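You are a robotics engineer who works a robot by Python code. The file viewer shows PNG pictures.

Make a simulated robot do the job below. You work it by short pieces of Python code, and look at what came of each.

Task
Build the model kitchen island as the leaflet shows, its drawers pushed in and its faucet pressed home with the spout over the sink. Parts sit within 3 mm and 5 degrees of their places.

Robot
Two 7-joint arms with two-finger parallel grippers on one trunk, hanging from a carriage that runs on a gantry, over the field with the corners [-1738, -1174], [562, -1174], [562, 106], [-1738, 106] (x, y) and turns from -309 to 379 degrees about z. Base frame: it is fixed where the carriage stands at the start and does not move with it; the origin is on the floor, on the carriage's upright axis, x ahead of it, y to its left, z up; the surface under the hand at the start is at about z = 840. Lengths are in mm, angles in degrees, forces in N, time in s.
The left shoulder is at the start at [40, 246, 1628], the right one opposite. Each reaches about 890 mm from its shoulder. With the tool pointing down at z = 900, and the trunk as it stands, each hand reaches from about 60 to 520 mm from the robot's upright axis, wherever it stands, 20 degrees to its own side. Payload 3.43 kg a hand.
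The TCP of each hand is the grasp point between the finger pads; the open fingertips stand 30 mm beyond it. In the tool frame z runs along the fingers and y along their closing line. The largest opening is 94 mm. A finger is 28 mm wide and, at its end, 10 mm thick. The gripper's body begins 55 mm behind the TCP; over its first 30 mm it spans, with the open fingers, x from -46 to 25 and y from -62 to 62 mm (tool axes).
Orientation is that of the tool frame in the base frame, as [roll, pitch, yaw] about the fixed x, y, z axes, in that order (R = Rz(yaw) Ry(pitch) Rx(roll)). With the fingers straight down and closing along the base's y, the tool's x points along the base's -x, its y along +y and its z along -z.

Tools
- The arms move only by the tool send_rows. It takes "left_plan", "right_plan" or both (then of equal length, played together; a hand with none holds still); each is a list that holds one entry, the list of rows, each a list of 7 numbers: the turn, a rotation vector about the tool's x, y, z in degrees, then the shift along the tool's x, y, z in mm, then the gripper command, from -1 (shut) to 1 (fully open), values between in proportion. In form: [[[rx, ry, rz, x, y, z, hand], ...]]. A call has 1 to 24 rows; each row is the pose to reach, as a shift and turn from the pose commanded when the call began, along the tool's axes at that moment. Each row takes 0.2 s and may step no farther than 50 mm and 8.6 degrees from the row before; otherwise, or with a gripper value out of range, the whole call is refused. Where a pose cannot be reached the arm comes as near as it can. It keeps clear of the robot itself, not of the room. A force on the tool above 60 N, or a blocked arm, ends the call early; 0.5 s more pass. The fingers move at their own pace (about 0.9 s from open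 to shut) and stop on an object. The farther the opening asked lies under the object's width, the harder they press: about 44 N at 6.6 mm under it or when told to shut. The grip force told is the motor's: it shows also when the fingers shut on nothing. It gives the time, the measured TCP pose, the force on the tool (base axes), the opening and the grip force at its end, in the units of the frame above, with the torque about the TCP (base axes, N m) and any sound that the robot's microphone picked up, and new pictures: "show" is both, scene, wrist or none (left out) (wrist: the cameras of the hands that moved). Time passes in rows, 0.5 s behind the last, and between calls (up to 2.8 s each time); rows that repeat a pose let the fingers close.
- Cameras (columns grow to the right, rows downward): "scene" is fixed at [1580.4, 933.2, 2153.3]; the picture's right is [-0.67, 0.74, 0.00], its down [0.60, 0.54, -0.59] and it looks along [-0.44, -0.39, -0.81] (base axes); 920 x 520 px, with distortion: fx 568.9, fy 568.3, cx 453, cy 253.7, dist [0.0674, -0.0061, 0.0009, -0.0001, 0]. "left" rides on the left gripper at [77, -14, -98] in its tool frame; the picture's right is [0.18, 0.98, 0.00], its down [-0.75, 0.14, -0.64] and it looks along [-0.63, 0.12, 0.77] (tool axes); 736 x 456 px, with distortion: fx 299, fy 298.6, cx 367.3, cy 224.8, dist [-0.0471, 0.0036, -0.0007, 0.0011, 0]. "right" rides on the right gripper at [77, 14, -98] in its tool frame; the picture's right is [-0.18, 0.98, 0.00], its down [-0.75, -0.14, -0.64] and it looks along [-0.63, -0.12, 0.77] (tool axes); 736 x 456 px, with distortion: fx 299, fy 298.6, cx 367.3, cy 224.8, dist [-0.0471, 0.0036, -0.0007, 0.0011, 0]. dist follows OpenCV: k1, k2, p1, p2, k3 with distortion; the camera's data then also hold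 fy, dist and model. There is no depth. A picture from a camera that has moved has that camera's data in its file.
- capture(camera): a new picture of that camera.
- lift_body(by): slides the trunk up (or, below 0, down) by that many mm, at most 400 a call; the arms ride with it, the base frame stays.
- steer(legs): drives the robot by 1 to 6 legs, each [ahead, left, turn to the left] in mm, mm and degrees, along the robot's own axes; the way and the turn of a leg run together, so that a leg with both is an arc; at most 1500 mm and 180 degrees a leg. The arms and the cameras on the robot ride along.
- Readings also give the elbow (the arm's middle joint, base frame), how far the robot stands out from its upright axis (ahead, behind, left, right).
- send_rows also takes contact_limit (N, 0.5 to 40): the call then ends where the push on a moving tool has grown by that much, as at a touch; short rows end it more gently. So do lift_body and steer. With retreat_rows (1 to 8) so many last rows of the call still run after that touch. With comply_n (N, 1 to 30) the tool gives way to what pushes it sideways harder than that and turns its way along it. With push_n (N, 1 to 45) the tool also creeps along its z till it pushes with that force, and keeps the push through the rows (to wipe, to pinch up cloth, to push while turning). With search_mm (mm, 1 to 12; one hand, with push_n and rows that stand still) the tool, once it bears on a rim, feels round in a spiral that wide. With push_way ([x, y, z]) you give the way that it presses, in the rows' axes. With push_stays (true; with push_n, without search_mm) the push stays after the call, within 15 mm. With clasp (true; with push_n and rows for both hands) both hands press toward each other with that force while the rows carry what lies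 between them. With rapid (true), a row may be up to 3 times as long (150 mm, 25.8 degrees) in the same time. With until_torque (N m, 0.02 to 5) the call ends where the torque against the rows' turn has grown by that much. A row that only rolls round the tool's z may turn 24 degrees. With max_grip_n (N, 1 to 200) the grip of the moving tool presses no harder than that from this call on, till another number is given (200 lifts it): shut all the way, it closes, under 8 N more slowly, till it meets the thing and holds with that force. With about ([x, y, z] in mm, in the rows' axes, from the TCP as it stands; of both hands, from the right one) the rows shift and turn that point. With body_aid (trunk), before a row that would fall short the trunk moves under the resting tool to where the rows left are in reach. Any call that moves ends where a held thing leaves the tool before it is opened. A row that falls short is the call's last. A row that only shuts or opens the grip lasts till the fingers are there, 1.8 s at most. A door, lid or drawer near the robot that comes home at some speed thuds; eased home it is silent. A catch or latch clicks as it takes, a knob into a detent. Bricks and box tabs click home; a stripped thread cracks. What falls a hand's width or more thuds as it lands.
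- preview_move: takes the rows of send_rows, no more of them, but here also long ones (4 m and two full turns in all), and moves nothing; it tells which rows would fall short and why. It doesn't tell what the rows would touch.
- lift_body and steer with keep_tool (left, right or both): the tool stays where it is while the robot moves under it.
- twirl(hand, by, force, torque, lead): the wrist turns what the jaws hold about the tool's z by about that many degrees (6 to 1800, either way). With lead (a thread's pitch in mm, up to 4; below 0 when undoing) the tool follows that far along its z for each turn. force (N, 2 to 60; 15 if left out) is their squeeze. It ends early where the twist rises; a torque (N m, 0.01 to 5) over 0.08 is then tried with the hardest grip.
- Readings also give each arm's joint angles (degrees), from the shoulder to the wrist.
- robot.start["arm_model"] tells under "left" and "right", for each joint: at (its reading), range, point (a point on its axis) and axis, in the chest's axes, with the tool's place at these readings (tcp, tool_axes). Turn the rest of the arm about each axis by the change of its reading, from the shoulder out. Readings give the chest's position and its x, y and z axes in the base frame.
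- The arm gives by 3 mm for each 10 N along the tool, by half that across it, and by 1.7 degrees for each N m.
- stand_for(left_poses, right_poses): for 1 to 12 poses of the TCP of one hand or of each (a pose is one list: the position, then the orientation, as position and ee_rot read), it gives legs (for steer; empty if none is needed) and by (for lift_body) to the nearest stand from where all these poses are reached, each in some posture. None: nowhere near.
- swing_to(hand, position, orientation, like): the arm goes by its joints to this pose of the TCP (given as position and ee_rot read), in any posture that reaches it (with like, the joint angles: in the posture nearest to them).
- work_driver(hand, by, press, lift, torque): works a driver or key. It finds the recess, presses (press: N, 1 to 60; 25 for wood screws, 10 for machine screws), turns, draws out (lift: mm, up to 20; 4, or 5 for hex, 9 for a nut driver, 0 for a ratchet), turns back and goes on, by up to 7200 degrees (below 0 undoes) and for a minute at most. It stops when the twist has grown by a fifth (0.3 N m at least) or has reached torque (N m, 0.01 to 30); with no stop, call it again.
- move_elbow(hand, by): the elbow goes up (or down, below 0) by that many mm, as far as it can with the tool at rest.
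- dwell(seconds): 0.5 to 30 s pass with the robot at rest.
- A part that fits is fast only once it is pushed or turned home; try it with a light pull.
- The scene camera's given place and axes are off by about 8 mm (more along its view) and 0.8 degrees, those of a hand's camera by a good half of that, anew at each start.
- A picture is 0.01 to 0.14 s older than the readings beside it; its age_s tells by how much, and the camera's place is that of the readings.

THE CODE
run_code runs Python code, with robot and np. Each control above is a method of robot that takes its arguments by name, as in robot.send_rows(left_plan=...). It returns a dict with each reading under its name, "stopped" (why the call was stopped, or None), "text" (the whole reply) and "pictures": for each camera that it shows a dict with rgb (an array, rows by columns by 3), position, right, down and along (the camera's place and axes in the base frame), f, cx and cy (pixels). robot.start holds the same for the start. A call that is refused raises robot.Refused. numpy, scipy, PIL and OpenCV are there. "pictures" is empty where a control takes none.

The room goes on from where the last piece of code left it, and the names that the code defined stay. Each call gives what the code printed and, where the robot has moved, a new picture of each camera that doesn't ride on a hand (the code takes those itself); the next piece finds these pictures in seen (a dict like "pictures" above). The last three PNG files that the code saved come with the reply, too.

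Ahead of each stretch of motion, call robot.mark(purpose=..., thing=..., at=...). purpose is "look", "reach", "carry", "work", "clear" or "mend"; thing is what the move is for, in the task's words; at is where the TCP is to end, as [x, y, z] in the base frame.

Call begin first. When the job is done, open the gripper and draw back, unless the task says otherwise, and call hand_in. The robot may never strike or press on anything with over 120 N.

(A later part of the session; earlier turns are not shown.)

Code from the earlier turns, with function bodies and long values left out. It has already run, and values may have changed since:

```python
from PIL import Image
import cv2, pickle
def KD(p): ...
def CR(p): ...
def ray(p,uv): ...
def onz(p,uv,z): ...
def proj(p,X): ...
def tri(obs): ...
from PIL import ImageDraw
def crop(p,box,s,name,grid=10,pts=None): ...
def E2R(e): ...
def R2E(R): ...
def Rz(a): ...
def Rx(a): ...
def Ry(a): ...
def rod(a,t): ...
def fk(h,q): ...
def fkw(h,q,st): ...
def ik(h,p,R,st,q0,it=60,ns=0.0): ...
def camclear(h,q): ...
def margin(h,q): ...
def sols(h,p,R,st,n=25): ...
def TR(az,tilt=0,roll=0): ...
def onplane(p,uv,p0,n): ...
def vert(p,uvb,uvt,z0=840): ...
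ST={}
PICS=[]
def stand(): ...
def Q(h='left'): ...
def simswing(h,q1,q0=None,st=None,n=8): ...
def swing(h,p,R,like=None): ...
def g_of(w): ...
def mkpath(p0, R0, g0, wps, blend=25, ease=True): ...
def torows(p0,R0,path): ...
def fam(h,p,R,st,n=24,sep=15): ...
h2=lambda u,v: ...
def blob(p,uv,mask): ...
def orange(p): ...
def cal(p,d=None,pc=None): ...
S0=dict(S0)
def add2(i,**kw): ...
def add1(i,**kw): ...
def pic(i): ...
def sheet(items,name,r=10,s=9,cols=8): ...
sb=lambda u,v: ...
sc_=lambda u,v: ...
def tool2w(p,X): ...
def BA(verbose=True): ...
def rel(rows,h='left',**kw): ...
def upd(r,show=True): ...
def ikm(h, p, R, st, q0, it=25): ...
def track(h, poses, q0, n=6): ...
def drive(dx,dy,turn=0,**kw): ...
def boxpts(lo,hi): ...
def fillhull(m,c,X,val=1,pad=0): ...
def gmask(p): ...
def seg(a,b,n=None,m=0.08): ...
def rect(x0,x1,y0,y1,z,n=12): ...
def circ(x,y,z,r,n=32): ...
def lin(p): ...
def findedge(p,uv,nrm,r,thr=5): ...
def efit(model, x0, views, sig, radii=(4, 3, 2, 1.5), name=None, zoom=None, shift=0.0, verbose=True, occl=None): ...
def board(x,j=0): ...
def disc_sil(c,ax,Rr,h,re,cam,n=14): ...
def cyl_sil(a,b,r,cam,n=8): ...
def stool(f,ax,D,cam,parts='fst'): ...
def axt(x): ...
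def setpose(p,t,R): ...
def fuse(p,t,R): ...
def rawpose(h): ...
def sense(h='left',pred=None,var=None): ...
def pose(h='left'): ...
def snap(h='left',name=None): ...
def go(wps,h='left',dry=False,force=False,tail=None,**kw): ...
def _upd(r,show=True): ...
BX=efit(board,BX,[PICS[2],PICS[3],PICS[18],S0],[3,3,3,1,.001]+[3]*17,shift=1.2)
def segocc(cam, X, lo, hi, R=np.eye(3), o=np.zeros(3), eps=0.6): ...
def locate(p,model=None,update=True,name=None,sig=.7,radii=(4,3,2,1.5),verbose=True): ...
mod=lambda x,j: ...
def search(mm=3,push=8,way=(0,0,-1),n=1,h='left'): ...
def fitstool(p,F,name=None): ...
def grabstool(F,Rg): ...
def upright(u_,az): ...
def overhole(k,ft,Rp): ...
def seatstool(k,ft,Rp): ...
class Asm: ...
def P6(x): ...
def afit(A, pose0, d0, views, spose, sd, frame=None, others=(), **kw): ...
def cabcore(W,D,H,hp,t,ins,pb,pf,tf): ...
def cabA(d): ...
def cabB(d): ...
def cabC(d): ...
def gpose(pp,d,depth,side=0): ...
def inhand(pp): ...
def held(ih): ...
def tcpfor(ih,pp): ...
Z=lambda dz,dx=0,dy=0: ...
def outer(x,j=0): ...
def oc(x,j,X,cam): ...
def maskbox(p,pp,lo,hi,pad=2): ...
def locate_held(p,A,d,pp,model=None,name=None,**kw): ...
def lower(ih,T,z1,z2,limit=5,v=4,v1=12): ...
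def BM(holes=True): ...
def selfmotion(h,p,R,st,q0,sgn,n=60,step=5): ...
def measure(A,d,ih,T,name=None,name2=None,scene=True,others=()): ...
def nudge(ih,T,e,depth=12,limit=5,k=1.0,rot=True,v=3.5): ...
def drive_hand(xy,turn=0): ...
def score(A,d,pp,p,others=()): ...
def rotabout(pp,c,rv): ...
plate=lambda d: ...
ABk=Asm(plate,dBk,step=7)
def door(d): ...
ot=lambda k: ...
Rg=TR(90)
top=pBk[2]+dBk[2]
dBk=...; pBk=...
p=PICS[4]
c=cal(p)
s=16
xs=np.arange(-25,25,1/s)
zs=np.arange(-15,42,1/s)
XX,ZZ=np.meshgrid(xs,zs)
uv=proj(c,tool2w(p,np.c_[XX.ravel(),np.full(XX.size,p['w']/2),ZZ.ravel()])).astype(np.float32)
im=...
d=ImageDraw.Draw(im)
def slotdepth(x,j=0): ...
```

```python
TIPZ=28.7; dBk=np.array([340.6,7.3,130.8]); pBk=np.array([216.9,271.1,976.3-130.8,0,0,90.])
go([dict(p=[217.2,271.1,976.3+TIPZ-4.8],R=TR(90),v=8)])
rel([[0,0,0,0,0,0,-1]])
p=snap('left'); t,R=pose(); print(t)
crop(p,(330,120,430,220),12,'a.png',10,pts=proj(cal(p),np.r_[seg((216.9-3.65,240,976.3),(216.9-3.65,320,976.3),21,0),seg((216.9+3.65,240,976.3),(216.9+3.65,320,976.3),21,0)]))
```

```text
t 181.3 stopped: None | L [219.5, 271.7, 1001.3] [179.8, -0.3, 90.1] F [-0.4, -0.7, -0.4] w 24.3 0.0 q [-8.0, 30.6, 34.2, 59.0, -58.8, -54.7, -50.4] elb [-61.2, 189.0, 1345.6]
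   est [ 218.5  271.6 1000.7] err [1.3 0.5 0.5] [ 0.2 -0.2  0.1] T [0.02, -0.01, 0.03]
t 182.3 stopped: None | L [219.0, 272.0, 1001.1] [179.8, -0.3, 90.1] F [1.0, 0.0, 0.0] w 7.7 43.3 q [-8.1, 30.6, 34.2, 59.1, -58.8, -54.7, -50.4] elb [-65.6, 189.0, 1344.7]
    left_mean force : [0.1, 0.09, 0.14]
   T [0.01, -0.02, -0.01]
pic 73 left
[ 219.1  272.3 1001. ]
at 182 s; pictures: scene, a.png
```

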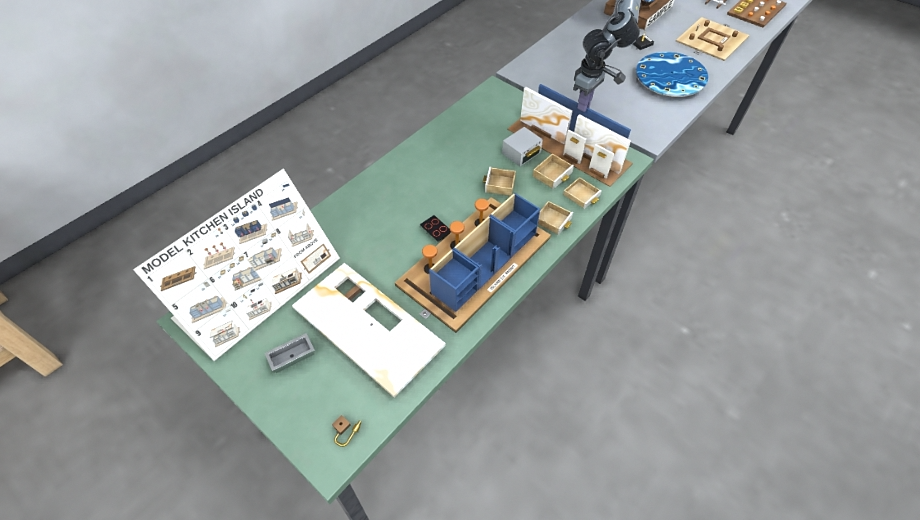

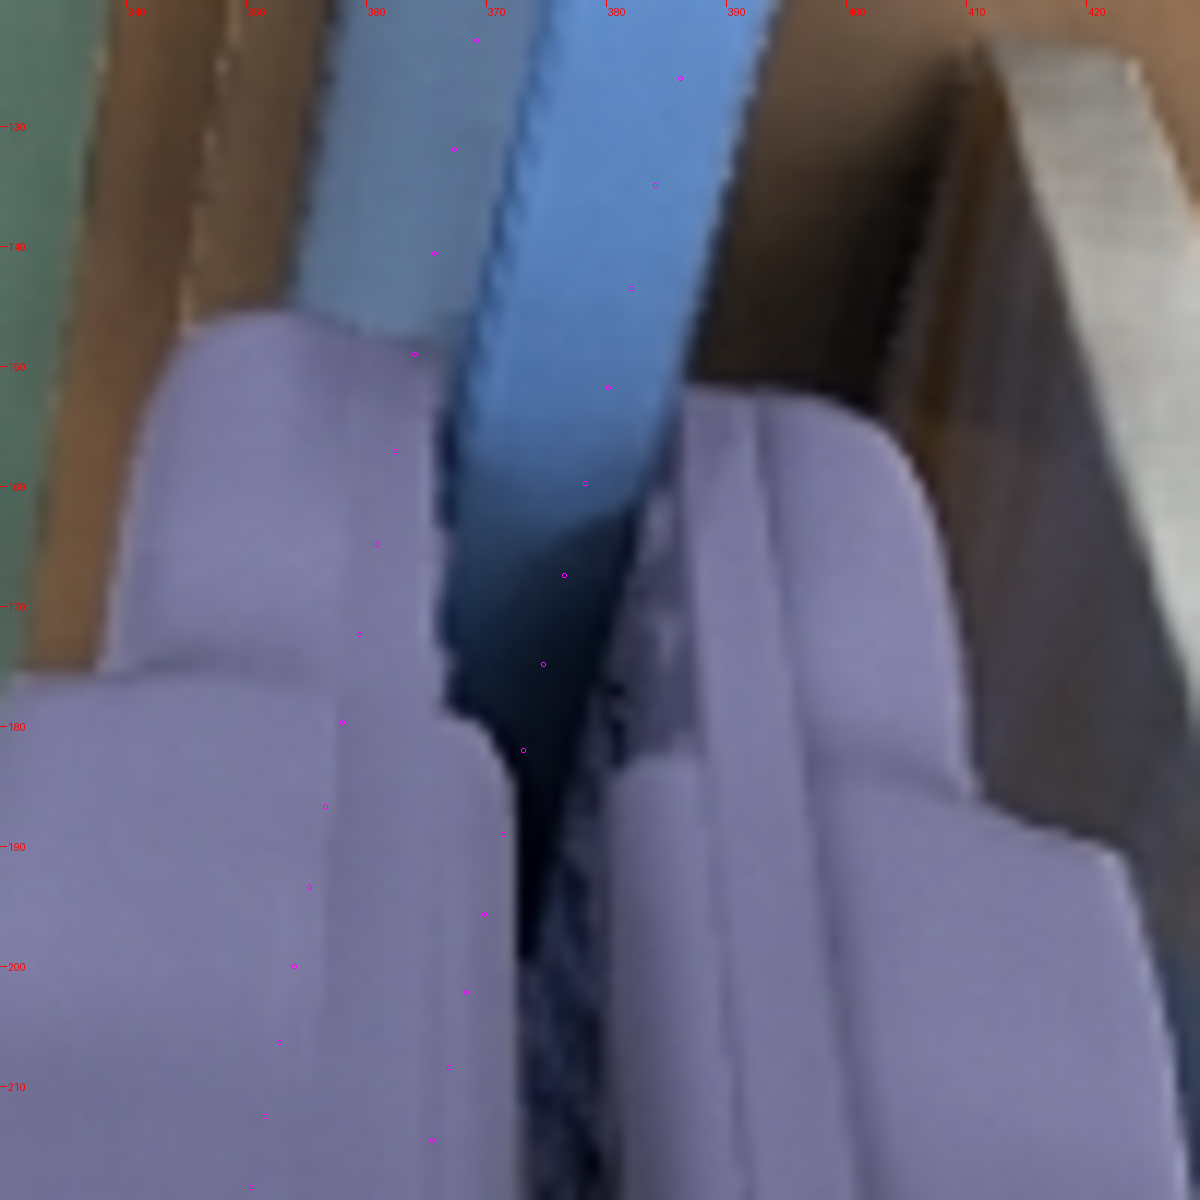

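```python
import inspect
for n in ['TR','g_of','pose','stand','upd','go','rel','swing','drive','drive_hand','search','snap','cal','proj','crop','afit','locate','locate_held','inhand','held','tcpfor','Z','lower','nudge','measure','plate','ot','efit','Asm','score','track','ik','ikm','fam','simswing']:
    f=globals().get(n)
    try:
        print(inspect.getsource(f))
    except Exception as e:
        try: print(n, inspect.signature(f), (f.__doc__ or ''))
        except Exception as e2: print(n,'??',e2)
print(pose(), stand())
```

```text
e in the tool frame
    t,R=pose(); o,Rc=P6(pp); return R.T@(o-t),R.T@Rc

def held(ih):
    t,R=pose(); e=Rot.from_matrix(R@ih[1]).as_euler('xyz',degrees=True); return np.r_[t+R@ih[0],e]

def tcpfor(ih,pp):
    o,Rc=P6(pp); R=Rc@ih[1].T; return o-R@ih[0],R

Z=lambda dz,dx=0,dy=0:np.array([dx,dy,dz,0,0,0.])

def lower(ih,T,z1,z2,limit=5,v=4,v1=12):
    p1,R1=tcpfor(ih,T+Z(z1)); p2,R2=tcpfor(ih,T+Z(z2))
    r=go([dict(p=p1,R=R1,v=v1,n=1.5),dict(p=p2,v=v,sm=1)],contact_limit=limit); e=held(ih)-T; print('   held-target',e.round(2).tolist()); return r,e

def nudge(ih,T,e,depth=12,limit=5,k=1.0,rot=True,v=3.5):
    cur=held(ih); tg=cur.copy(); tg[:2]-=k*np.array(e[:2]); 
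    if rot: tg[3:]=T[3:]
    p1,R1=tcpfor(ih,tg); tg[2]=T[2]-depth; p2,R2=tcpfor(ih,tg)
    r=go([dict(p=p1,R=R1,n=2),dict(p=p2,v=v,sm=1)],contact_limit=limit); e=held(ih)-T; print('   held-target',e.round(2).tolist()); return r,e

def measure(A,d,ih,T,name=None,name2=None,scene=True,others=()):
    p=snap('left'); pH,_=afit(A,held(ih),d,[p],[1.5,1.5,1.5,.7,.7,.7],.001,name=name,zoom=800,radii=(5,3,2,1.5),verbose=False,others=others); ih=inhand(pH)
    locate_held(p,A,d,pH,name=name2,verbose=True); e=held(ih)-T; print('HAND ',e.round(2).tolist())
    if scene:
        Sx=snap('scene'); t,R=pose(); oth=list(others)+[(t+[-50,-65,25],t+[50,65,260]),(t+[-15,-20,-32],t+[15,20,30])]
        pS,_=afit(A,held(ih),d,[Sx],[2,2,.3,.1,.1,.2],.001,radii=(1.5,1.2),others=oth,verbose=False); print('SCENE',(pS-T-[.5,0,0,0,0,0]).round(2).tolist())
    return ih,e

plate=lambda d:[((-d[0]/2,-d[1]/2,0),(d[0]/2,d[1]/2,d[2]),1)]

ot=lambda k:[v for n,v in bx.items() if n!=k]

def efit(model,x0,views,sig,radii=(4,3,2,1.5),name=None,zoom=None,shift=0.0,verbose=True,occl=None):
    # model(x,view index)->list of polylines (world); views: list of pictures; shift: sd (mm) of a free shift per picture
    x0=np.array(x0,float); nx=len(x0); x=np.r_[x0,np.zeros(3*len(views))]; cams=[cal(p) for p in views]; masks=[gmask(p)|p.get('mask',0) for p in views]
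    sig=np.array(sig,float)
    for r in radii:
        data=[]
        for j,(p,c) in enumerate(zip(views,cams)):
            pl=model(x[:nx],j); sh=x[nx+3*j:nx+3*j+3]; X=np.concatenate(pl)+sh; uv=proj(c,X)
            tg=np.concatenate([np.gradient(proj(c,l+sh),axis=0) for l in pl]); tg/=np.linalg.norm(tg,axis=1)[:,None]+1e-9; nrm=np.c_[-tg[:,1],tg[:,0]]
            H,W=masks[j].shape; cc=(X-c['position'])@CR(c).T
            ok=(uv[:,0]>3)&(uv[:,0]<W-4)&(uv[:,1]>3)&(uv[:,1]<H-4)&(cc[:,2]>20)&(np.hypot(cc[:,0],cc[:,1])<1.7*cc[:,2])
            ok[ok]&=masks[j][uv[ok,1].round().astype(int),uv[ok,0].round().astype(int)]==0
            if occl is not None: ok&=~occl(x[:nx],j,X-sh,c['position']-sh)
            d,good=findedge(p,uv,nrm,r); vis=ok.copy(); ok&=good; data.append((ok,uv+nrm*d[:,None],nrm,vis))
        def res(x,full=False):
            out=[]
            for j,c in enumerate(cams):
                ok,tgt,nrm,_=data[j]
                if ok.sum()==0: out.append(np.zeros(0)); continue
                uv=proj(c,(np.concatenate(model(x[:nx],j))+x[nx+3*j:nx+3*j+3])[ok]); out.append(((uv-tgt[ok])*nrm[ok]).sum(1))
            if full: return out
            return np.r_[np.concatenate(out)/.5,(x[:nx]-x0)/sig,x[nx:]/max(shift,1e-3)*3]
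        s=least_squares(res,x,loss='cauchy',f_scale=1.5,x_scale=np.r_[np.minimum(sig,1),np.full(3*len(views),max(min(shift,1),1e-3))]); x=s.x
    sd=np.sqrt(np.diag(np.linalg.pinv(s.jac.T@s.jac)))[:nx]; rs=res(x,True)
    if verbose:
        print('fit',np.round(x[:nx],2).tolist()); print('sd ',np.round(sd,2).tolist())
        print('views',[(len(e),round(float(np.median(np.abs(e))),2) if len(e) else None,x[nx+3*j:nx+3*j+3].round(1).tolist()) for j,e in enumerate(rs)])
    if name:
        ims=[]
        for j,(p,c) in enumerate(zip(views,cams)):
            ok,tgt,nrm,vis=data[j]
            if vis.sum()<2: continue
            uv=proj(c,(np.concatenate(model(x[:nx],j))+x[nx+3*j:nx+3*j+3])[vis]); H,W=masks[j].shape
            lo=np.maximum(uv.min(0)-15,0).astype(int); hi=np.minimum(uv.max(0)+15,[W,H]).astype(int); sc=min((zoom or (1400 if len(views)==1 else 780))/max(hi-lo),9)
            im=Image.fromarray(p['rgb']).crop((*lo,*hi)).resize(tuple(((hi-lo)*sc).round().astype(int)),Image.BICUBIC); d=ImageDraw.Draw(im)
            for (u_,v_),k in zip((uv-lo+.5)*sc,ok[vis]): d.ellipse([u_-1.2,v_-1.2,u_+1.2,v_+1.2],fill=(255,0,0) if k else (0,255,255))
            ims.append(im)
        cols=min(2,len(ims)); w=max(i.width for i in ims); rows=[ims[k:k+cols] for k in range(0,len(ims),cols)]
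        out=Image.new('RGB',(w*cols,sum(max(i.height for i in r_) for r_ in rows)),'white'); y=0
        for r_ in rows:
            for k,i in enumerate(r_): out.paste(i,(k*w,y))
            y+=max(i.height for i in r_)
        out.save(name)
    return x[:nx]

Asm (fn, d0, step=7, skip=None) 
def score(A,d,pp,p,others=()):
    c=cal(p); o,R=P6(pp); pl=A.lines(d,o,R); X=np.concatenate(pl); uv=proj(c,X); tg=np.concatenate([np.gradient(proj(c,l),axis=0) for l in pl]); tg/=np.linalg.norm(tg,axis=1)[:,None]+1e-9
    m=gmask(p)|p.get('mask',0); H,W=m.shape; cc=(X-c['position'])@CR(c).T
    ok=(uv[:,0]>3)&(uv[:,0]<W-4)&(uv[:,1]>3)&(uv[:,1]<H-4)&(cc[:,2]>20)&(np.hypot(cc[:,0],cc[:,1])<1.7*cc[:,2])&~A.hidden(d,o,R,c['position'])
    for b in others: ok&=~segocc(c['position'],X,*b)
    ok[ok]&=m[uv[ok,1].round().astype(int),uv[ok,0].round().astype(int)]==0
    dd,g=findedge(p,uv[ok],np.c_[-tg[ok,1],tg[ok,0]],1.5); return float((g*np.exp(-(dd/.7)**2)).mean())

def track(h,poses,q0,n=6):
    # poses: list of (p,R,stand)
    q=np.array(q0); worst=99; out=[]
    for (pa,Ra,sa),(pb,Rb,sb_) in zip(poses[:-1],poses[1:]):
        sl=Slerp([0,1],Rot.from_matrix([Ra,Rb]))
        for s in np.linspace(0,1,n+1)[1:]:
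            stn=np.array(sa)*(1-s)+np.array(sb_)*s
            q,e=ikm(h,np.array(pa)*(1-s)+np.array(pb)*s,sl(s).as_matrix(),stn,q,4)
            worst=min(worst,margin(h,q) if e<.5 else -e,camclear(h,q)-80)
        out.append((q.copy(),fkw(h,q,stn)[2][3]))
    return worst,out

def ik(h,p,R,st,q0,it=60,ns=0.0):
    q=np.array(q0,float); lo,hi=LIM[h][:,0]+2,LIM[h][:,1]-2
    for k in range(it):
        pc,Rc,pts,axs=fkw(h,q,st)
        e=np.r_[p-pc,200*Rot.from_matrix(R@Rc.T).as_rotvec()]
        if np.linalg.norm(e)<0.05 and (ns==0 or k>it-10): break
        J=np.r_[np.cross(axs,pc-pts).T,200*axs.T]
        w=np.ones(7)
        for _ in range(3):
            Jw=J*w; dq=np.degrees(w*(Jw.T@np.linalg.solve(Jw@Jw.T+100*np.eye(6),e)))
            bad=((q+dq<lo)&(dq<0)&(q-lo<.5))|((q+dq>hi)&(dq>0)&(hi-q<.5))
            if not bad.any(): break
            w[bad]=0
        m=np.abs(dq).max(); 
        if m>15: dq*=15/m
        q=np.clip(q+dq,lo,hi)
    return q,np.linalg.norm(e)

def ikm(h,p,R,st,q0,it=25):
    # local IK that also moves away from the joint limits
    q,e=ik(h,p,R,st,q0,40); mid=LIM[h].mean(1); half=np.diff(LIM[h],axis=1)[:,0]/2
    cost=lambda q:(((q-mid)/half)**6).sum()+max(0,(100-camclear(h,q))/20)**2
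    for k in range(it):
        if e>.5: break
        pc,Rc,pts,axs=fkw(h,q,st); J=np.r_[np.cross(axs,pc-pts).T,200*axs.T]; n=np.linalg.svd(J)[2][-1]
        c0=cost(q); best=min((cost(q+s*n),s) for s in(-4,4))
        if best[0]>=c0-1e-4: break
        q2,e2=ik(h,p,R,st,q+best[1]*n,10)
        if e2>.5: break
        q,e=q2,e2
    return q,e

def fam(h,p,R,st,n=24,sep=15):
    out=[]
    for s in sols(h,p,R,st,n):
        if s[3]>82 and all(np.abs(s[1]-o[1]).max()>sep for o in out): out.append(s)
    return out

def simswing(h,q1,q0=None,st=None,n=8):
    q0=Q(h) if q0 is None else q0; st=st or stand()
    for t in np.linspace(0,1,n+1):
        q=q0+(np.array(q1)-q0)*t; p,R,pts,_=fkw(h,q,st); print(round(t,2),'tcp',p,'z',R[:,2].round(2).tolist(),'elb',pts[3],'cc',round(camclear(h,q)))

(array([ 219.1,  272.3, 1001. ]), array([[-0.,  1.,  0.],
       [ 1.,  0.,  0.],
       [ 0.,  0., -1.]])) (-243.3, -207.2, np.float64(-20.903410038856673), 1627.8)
at 182 s; pictures: none, as the robot has not moved
```

```python
p=snap('left','a.png'); S=snap('scene','b.png')
import os; print(sorted(f for f in os.listdir('.') if f.endswith('.png')))
```

```text
pic 74 left
pic 75 scene
['a.png', 'b.png', 'c.png', 'l.png', 'leaf.png', 'r.png']
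at 182 s; pictures: a.png, b.png
```

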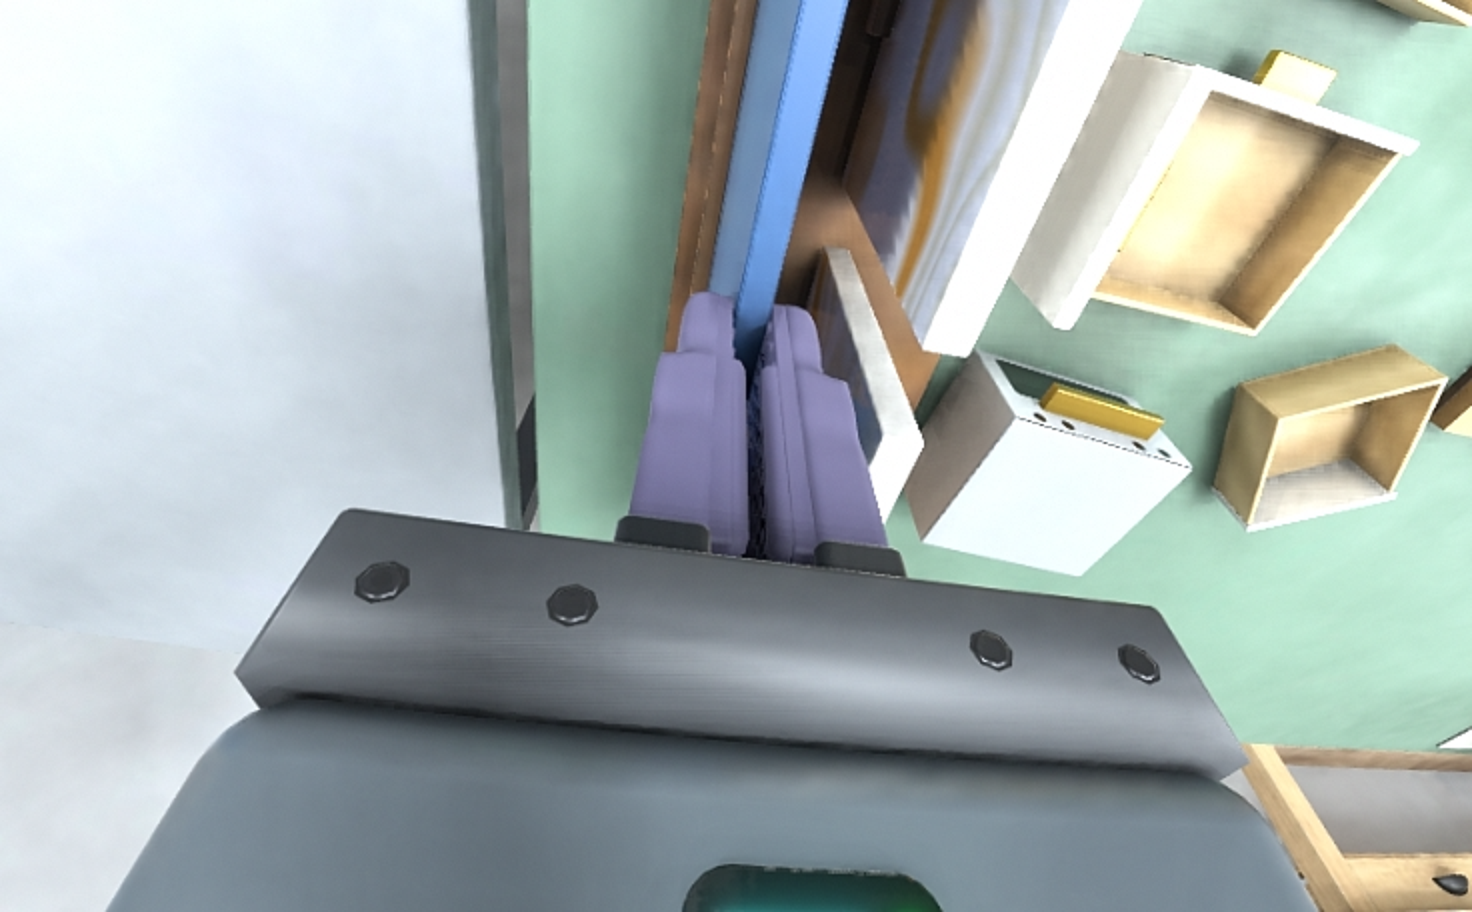

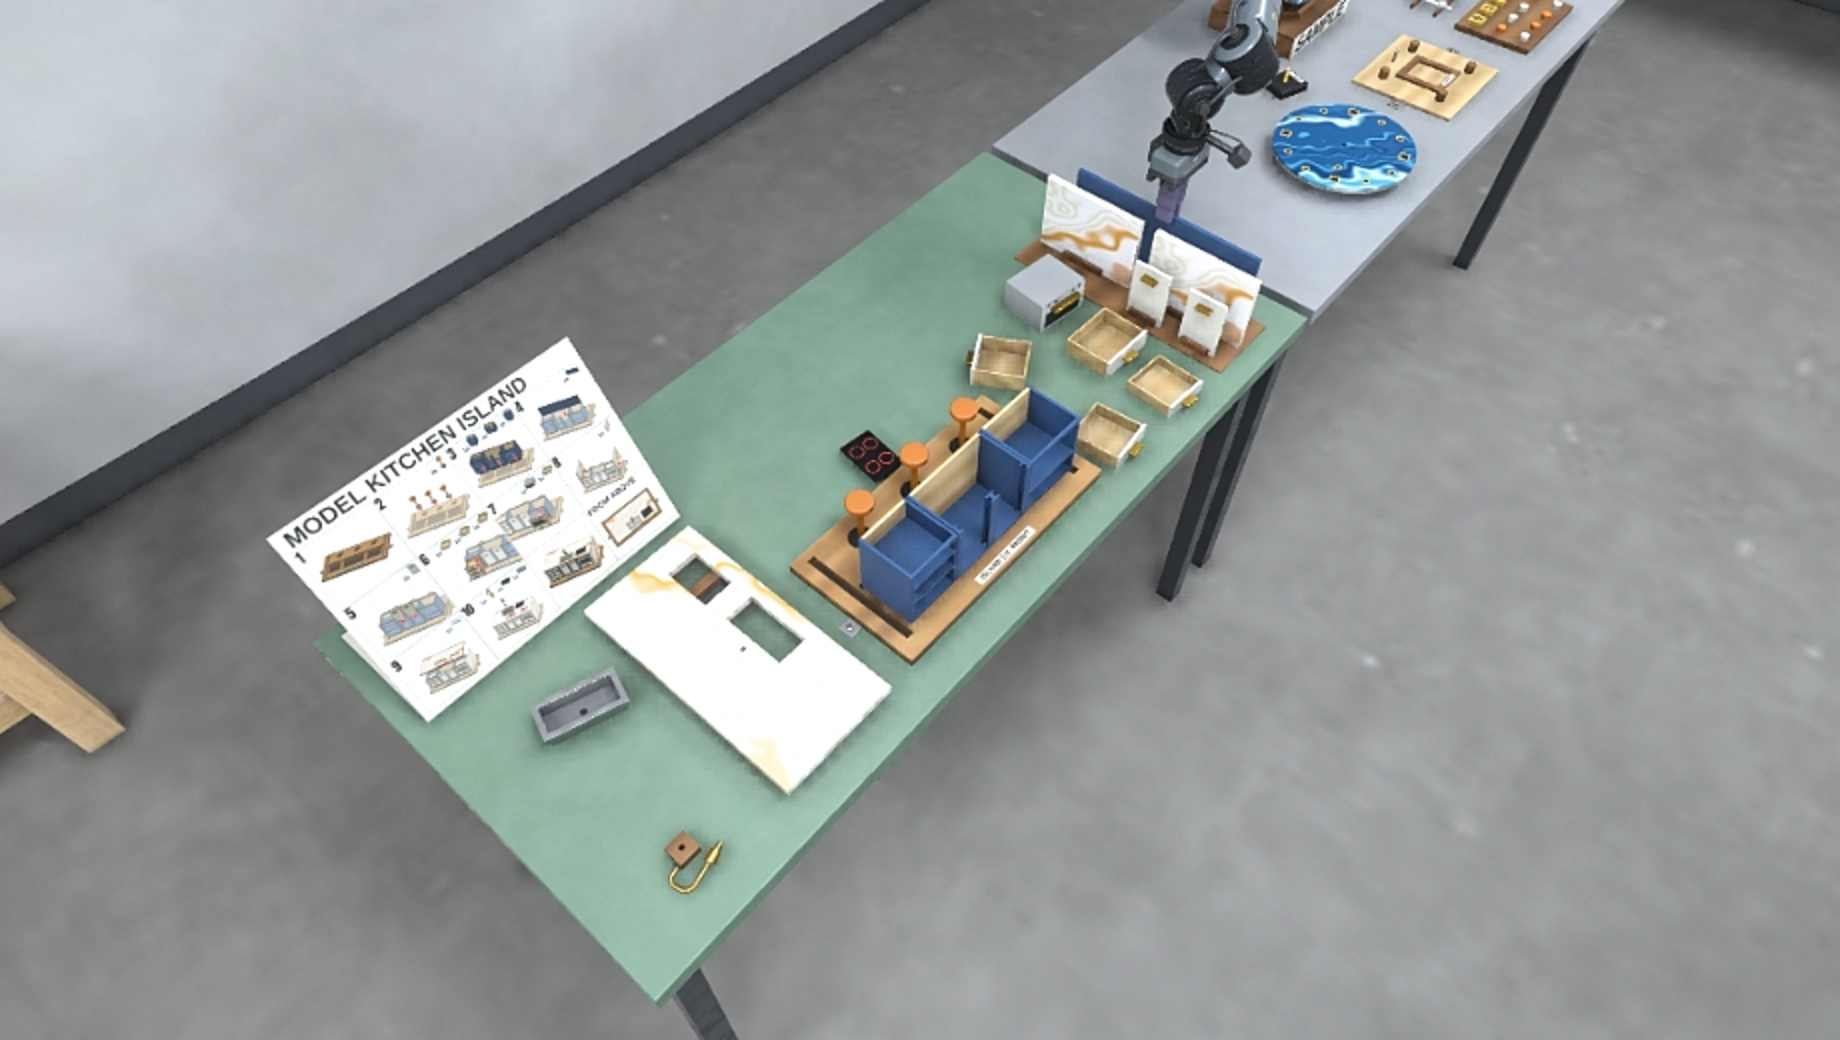

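View /tmp/leaf.png

```text
The path /tmp/leaf.png does not exist. Please provide a valid path.
```

```python
print(os.getcwd())
im=Image.open('leaf.png'); print(im.size); im.save('a.png')
```

```text
/workdir/runs/start0
(1440, 1290)
at 182 s; pictures: a.png
```

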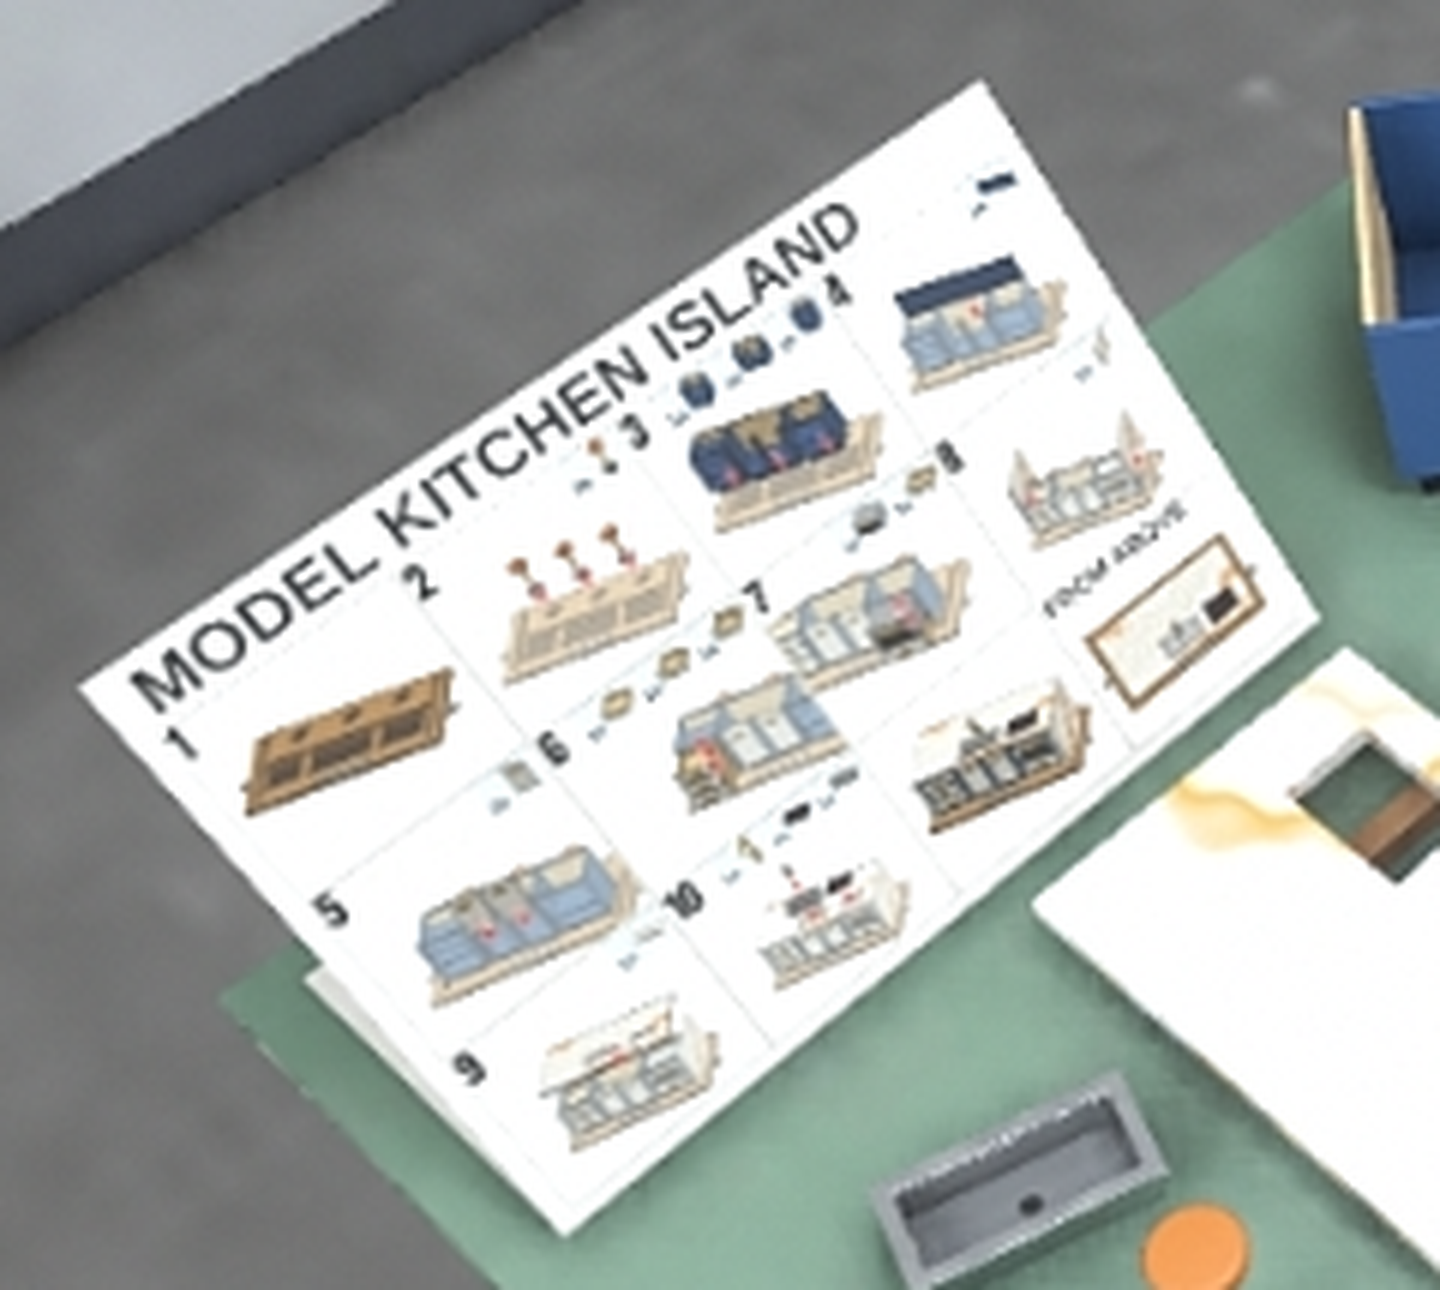

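```python
q0=Q('left'); st=stand()
print(track('left',[(np.array([219,272,1001.]),TR(90),st),(np.array([217,272,1150.]),TR(90),st),(np.array([217,272,1150.]),TR(180),st),(np.array([217,272,1005.]),TR(180),st)],q0))
robot.mark(purpose='carry',thing='back panel',at=[832.5,330.2,1008])
r=go([dict(p=[217.3,272.3,1010],v=5),dict(p=[217,272.3,1030],v=10)],contact_limit=12)
p=snap('left','a.png'); S=snap('scene'); crop(S,(490,60,670,200),7,'b.png')
```

```text
(np.float64(11.26912628035285), [(array([  10.2,    3.9,   71.6,   94. ,  -38. , -103.7, -103.3]), array([ -34.9,   33.2, 1298.8])), (array([  -1. ,   10.1,   47.6,   94.4,   34.2, -103.4,  -60.5]), array([ -74.5,   79.6, 1297.9])), (array([ 11.6,   5.4,  61.3,  67.7,  32.7, -75.8, -72.1]), array([ -20.4,   34.4, 1302.9]))])
t 184.9 stopped: None | L [217.1, 270.7, 1029.3] [179.8, -0.3, 90.1] F [0.4, 0.2, -2.1] w 7.7 43.1 q [-9.2, 30.1, 38.1, 64.6, -66.9, -58.1, -44.2] elb [-72.7, 190.8, 1342.1]
   est [ 217.   271.5 1029.5] err [ 0.  -0.8 -0.5] [0. 0. 0.] T [0.04, 0.02, 0.02]
pic 76 left
pic 77 scene
at 185 s; pictures: scene, a.png, b.png
```

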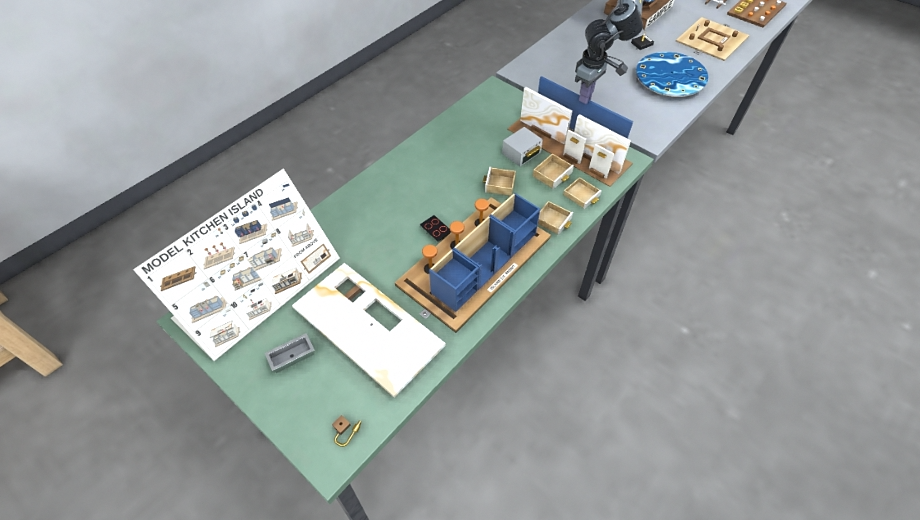

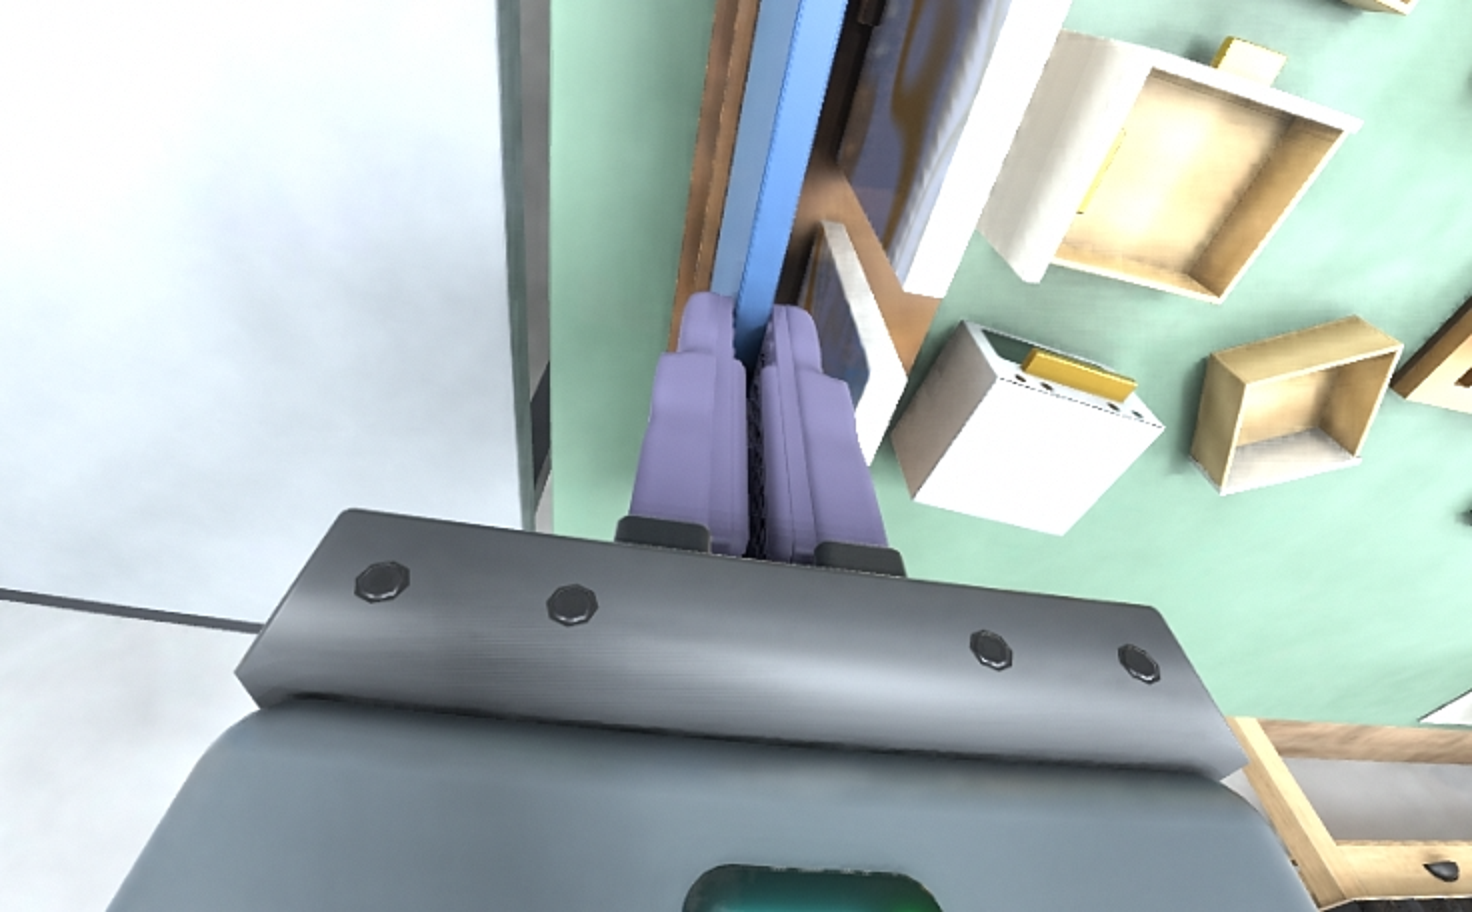

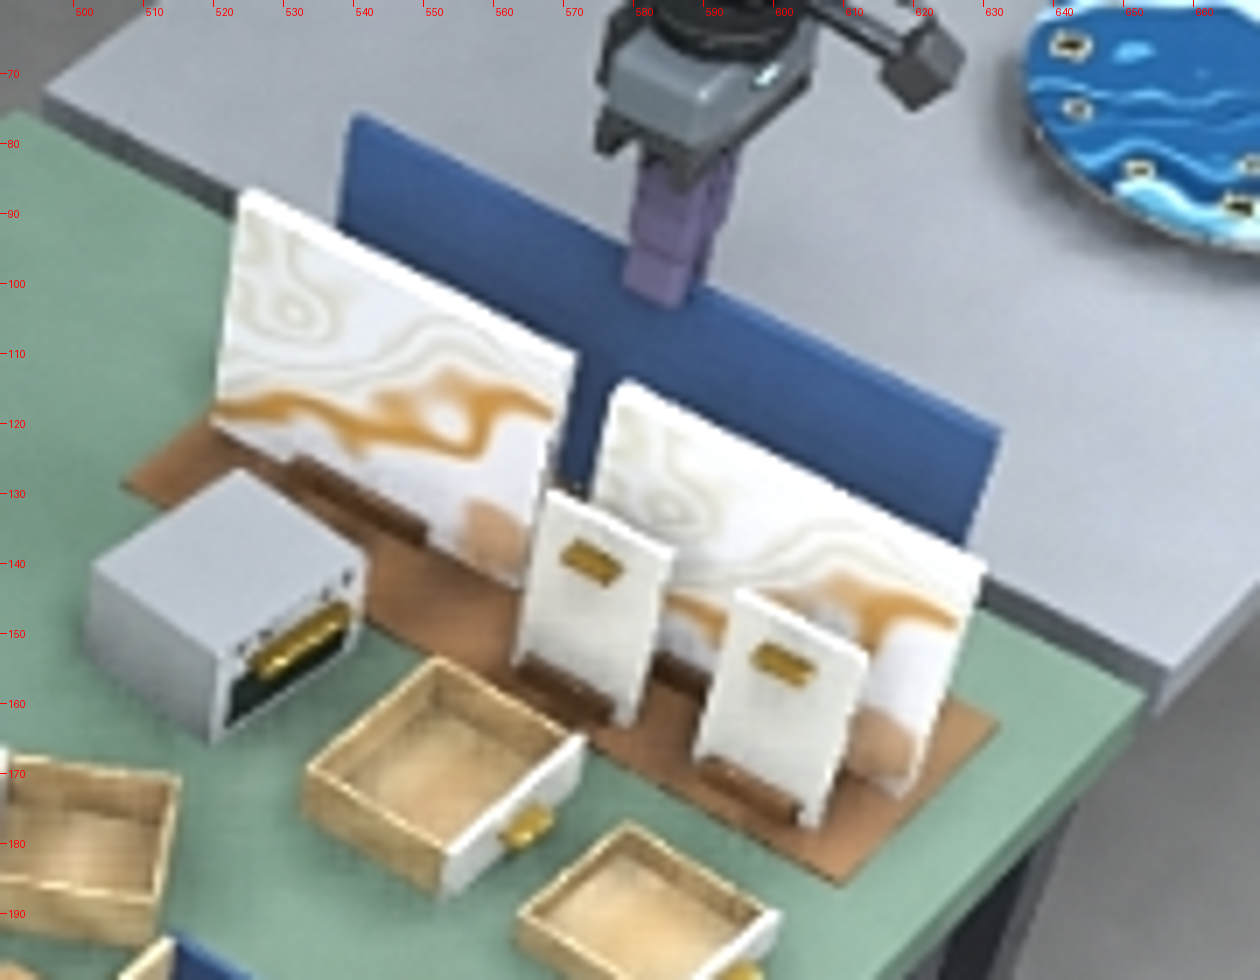

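```python
W=[dict(p=[216,272,1146],v=28),dict(p=[235,262,1152],R=TR(180),w=6)]
path=go(W,dry=True)
print([ (pp.round(0).tolist(), round(float(np.degrees(np.arctan2(-RR[1,0],-RR[0,0]))))) for pp,RR,_ in path])
```

```text
rows 21 PREVIEW: every row is in reach
[([217.0, 271.0, 1038.0], -90), ([217.0, 272.0, 1062.0], -90), ([217.0, 272.0, 1089.0], -90), ([216.0, 272.0, 1117.0], -90), ([216.0, 272.0, 1140.0], -89), ([217.0, 271.0, 1146.0], -84), ([218.0, 271.0, 1147.0], -78), ([220.0, 270.0, 1147.0], -72), ([221.0, 269.0, 1148.0], -66), ([222.0, 269.0, 1148.0], -60), ([224.0, 268.0, 1148.0], -54), ([225.0, 267.0, 1149.0], -48), ([226.0, 267.0, 1149.0], -42), ([227.0, 266.0, 1150.0], -37), ([229.0, 265.0, 1150.0], -31), ([230.0, 265.0, 1150.0], -25), ([231.0, 264.0, 1151.0], -19), ([232.0, 263.0, 1151.0], -13), ([234.0, 263.0, 1152.0], -7), ([235.0, 262.0, 1152.0], -2), ([235.0, 262.0, 1152.0], 0)]
at 185 s; pictures: scene
```

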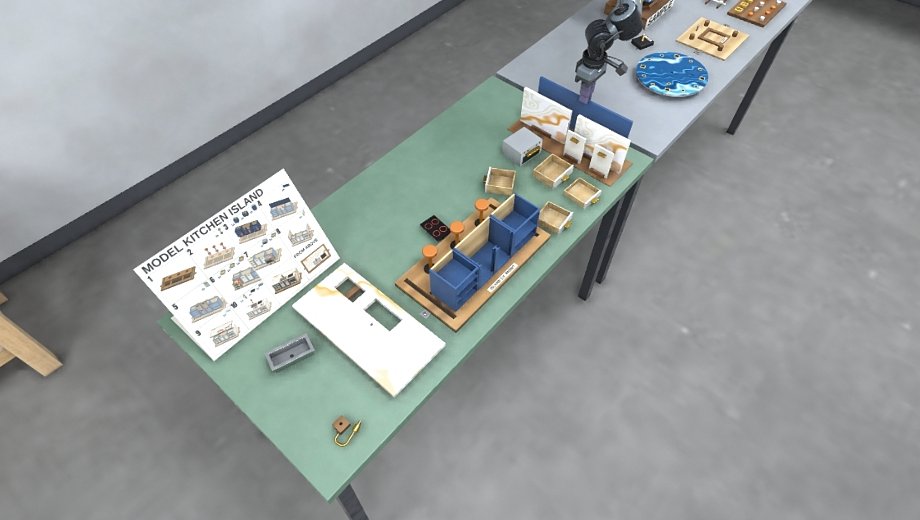

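```python
r=go(W)
p=snap('left','b.png')
if not r['stopped'] and abs(ST['left_gripper_width']-7.7)<1:
    drive_hand((832.5,328))
p=snap('left','a.png'); S=snap('scene'); print(pose())
```

```text
t 189.5 stopped: None | L [235.6, 261.1, 1151.4] [179.8, -0.2, 179.8] F [0.0, 0.5, -1.8] w 7.7 44.1 q [-26.9, 68.7, 11.4, 85.9, -71.8, -17.6, 96.8] elb [-28.6, 316.3, 1511.0]
   est [ 235.5  261.8 1151.3] err [ 0.5 -0.2 -0.7] [ 0.1  0.2 -0.2] T [-0.02, 0.01, 0.0]
pic 78 left
   new stand [ 353.4 -141.6]
t 193.1 stopped: None | L [833.6, 340.0, 1151.8] [179.9, -0.1, -180.0] F [0.7, -0.2, -2.3] w 7.7 44.5 q [-26.9, 68.7, 11.4, 85.9, -71.7, -17.6, 96.7] elb [569.7, 391.6, 1509.7]
   stand [ 357.  -130.8  -20.6 1628.5]
pic 79 left
pic 80 scene
(array([ 833.3,  340. , 1151.5]), array([[-1., -0., -0.],
       [-0.,  1.,  0.],
       [ 0.,  0., -1.]]))
at 193 s; pictures: scene, b.png, a.png
```

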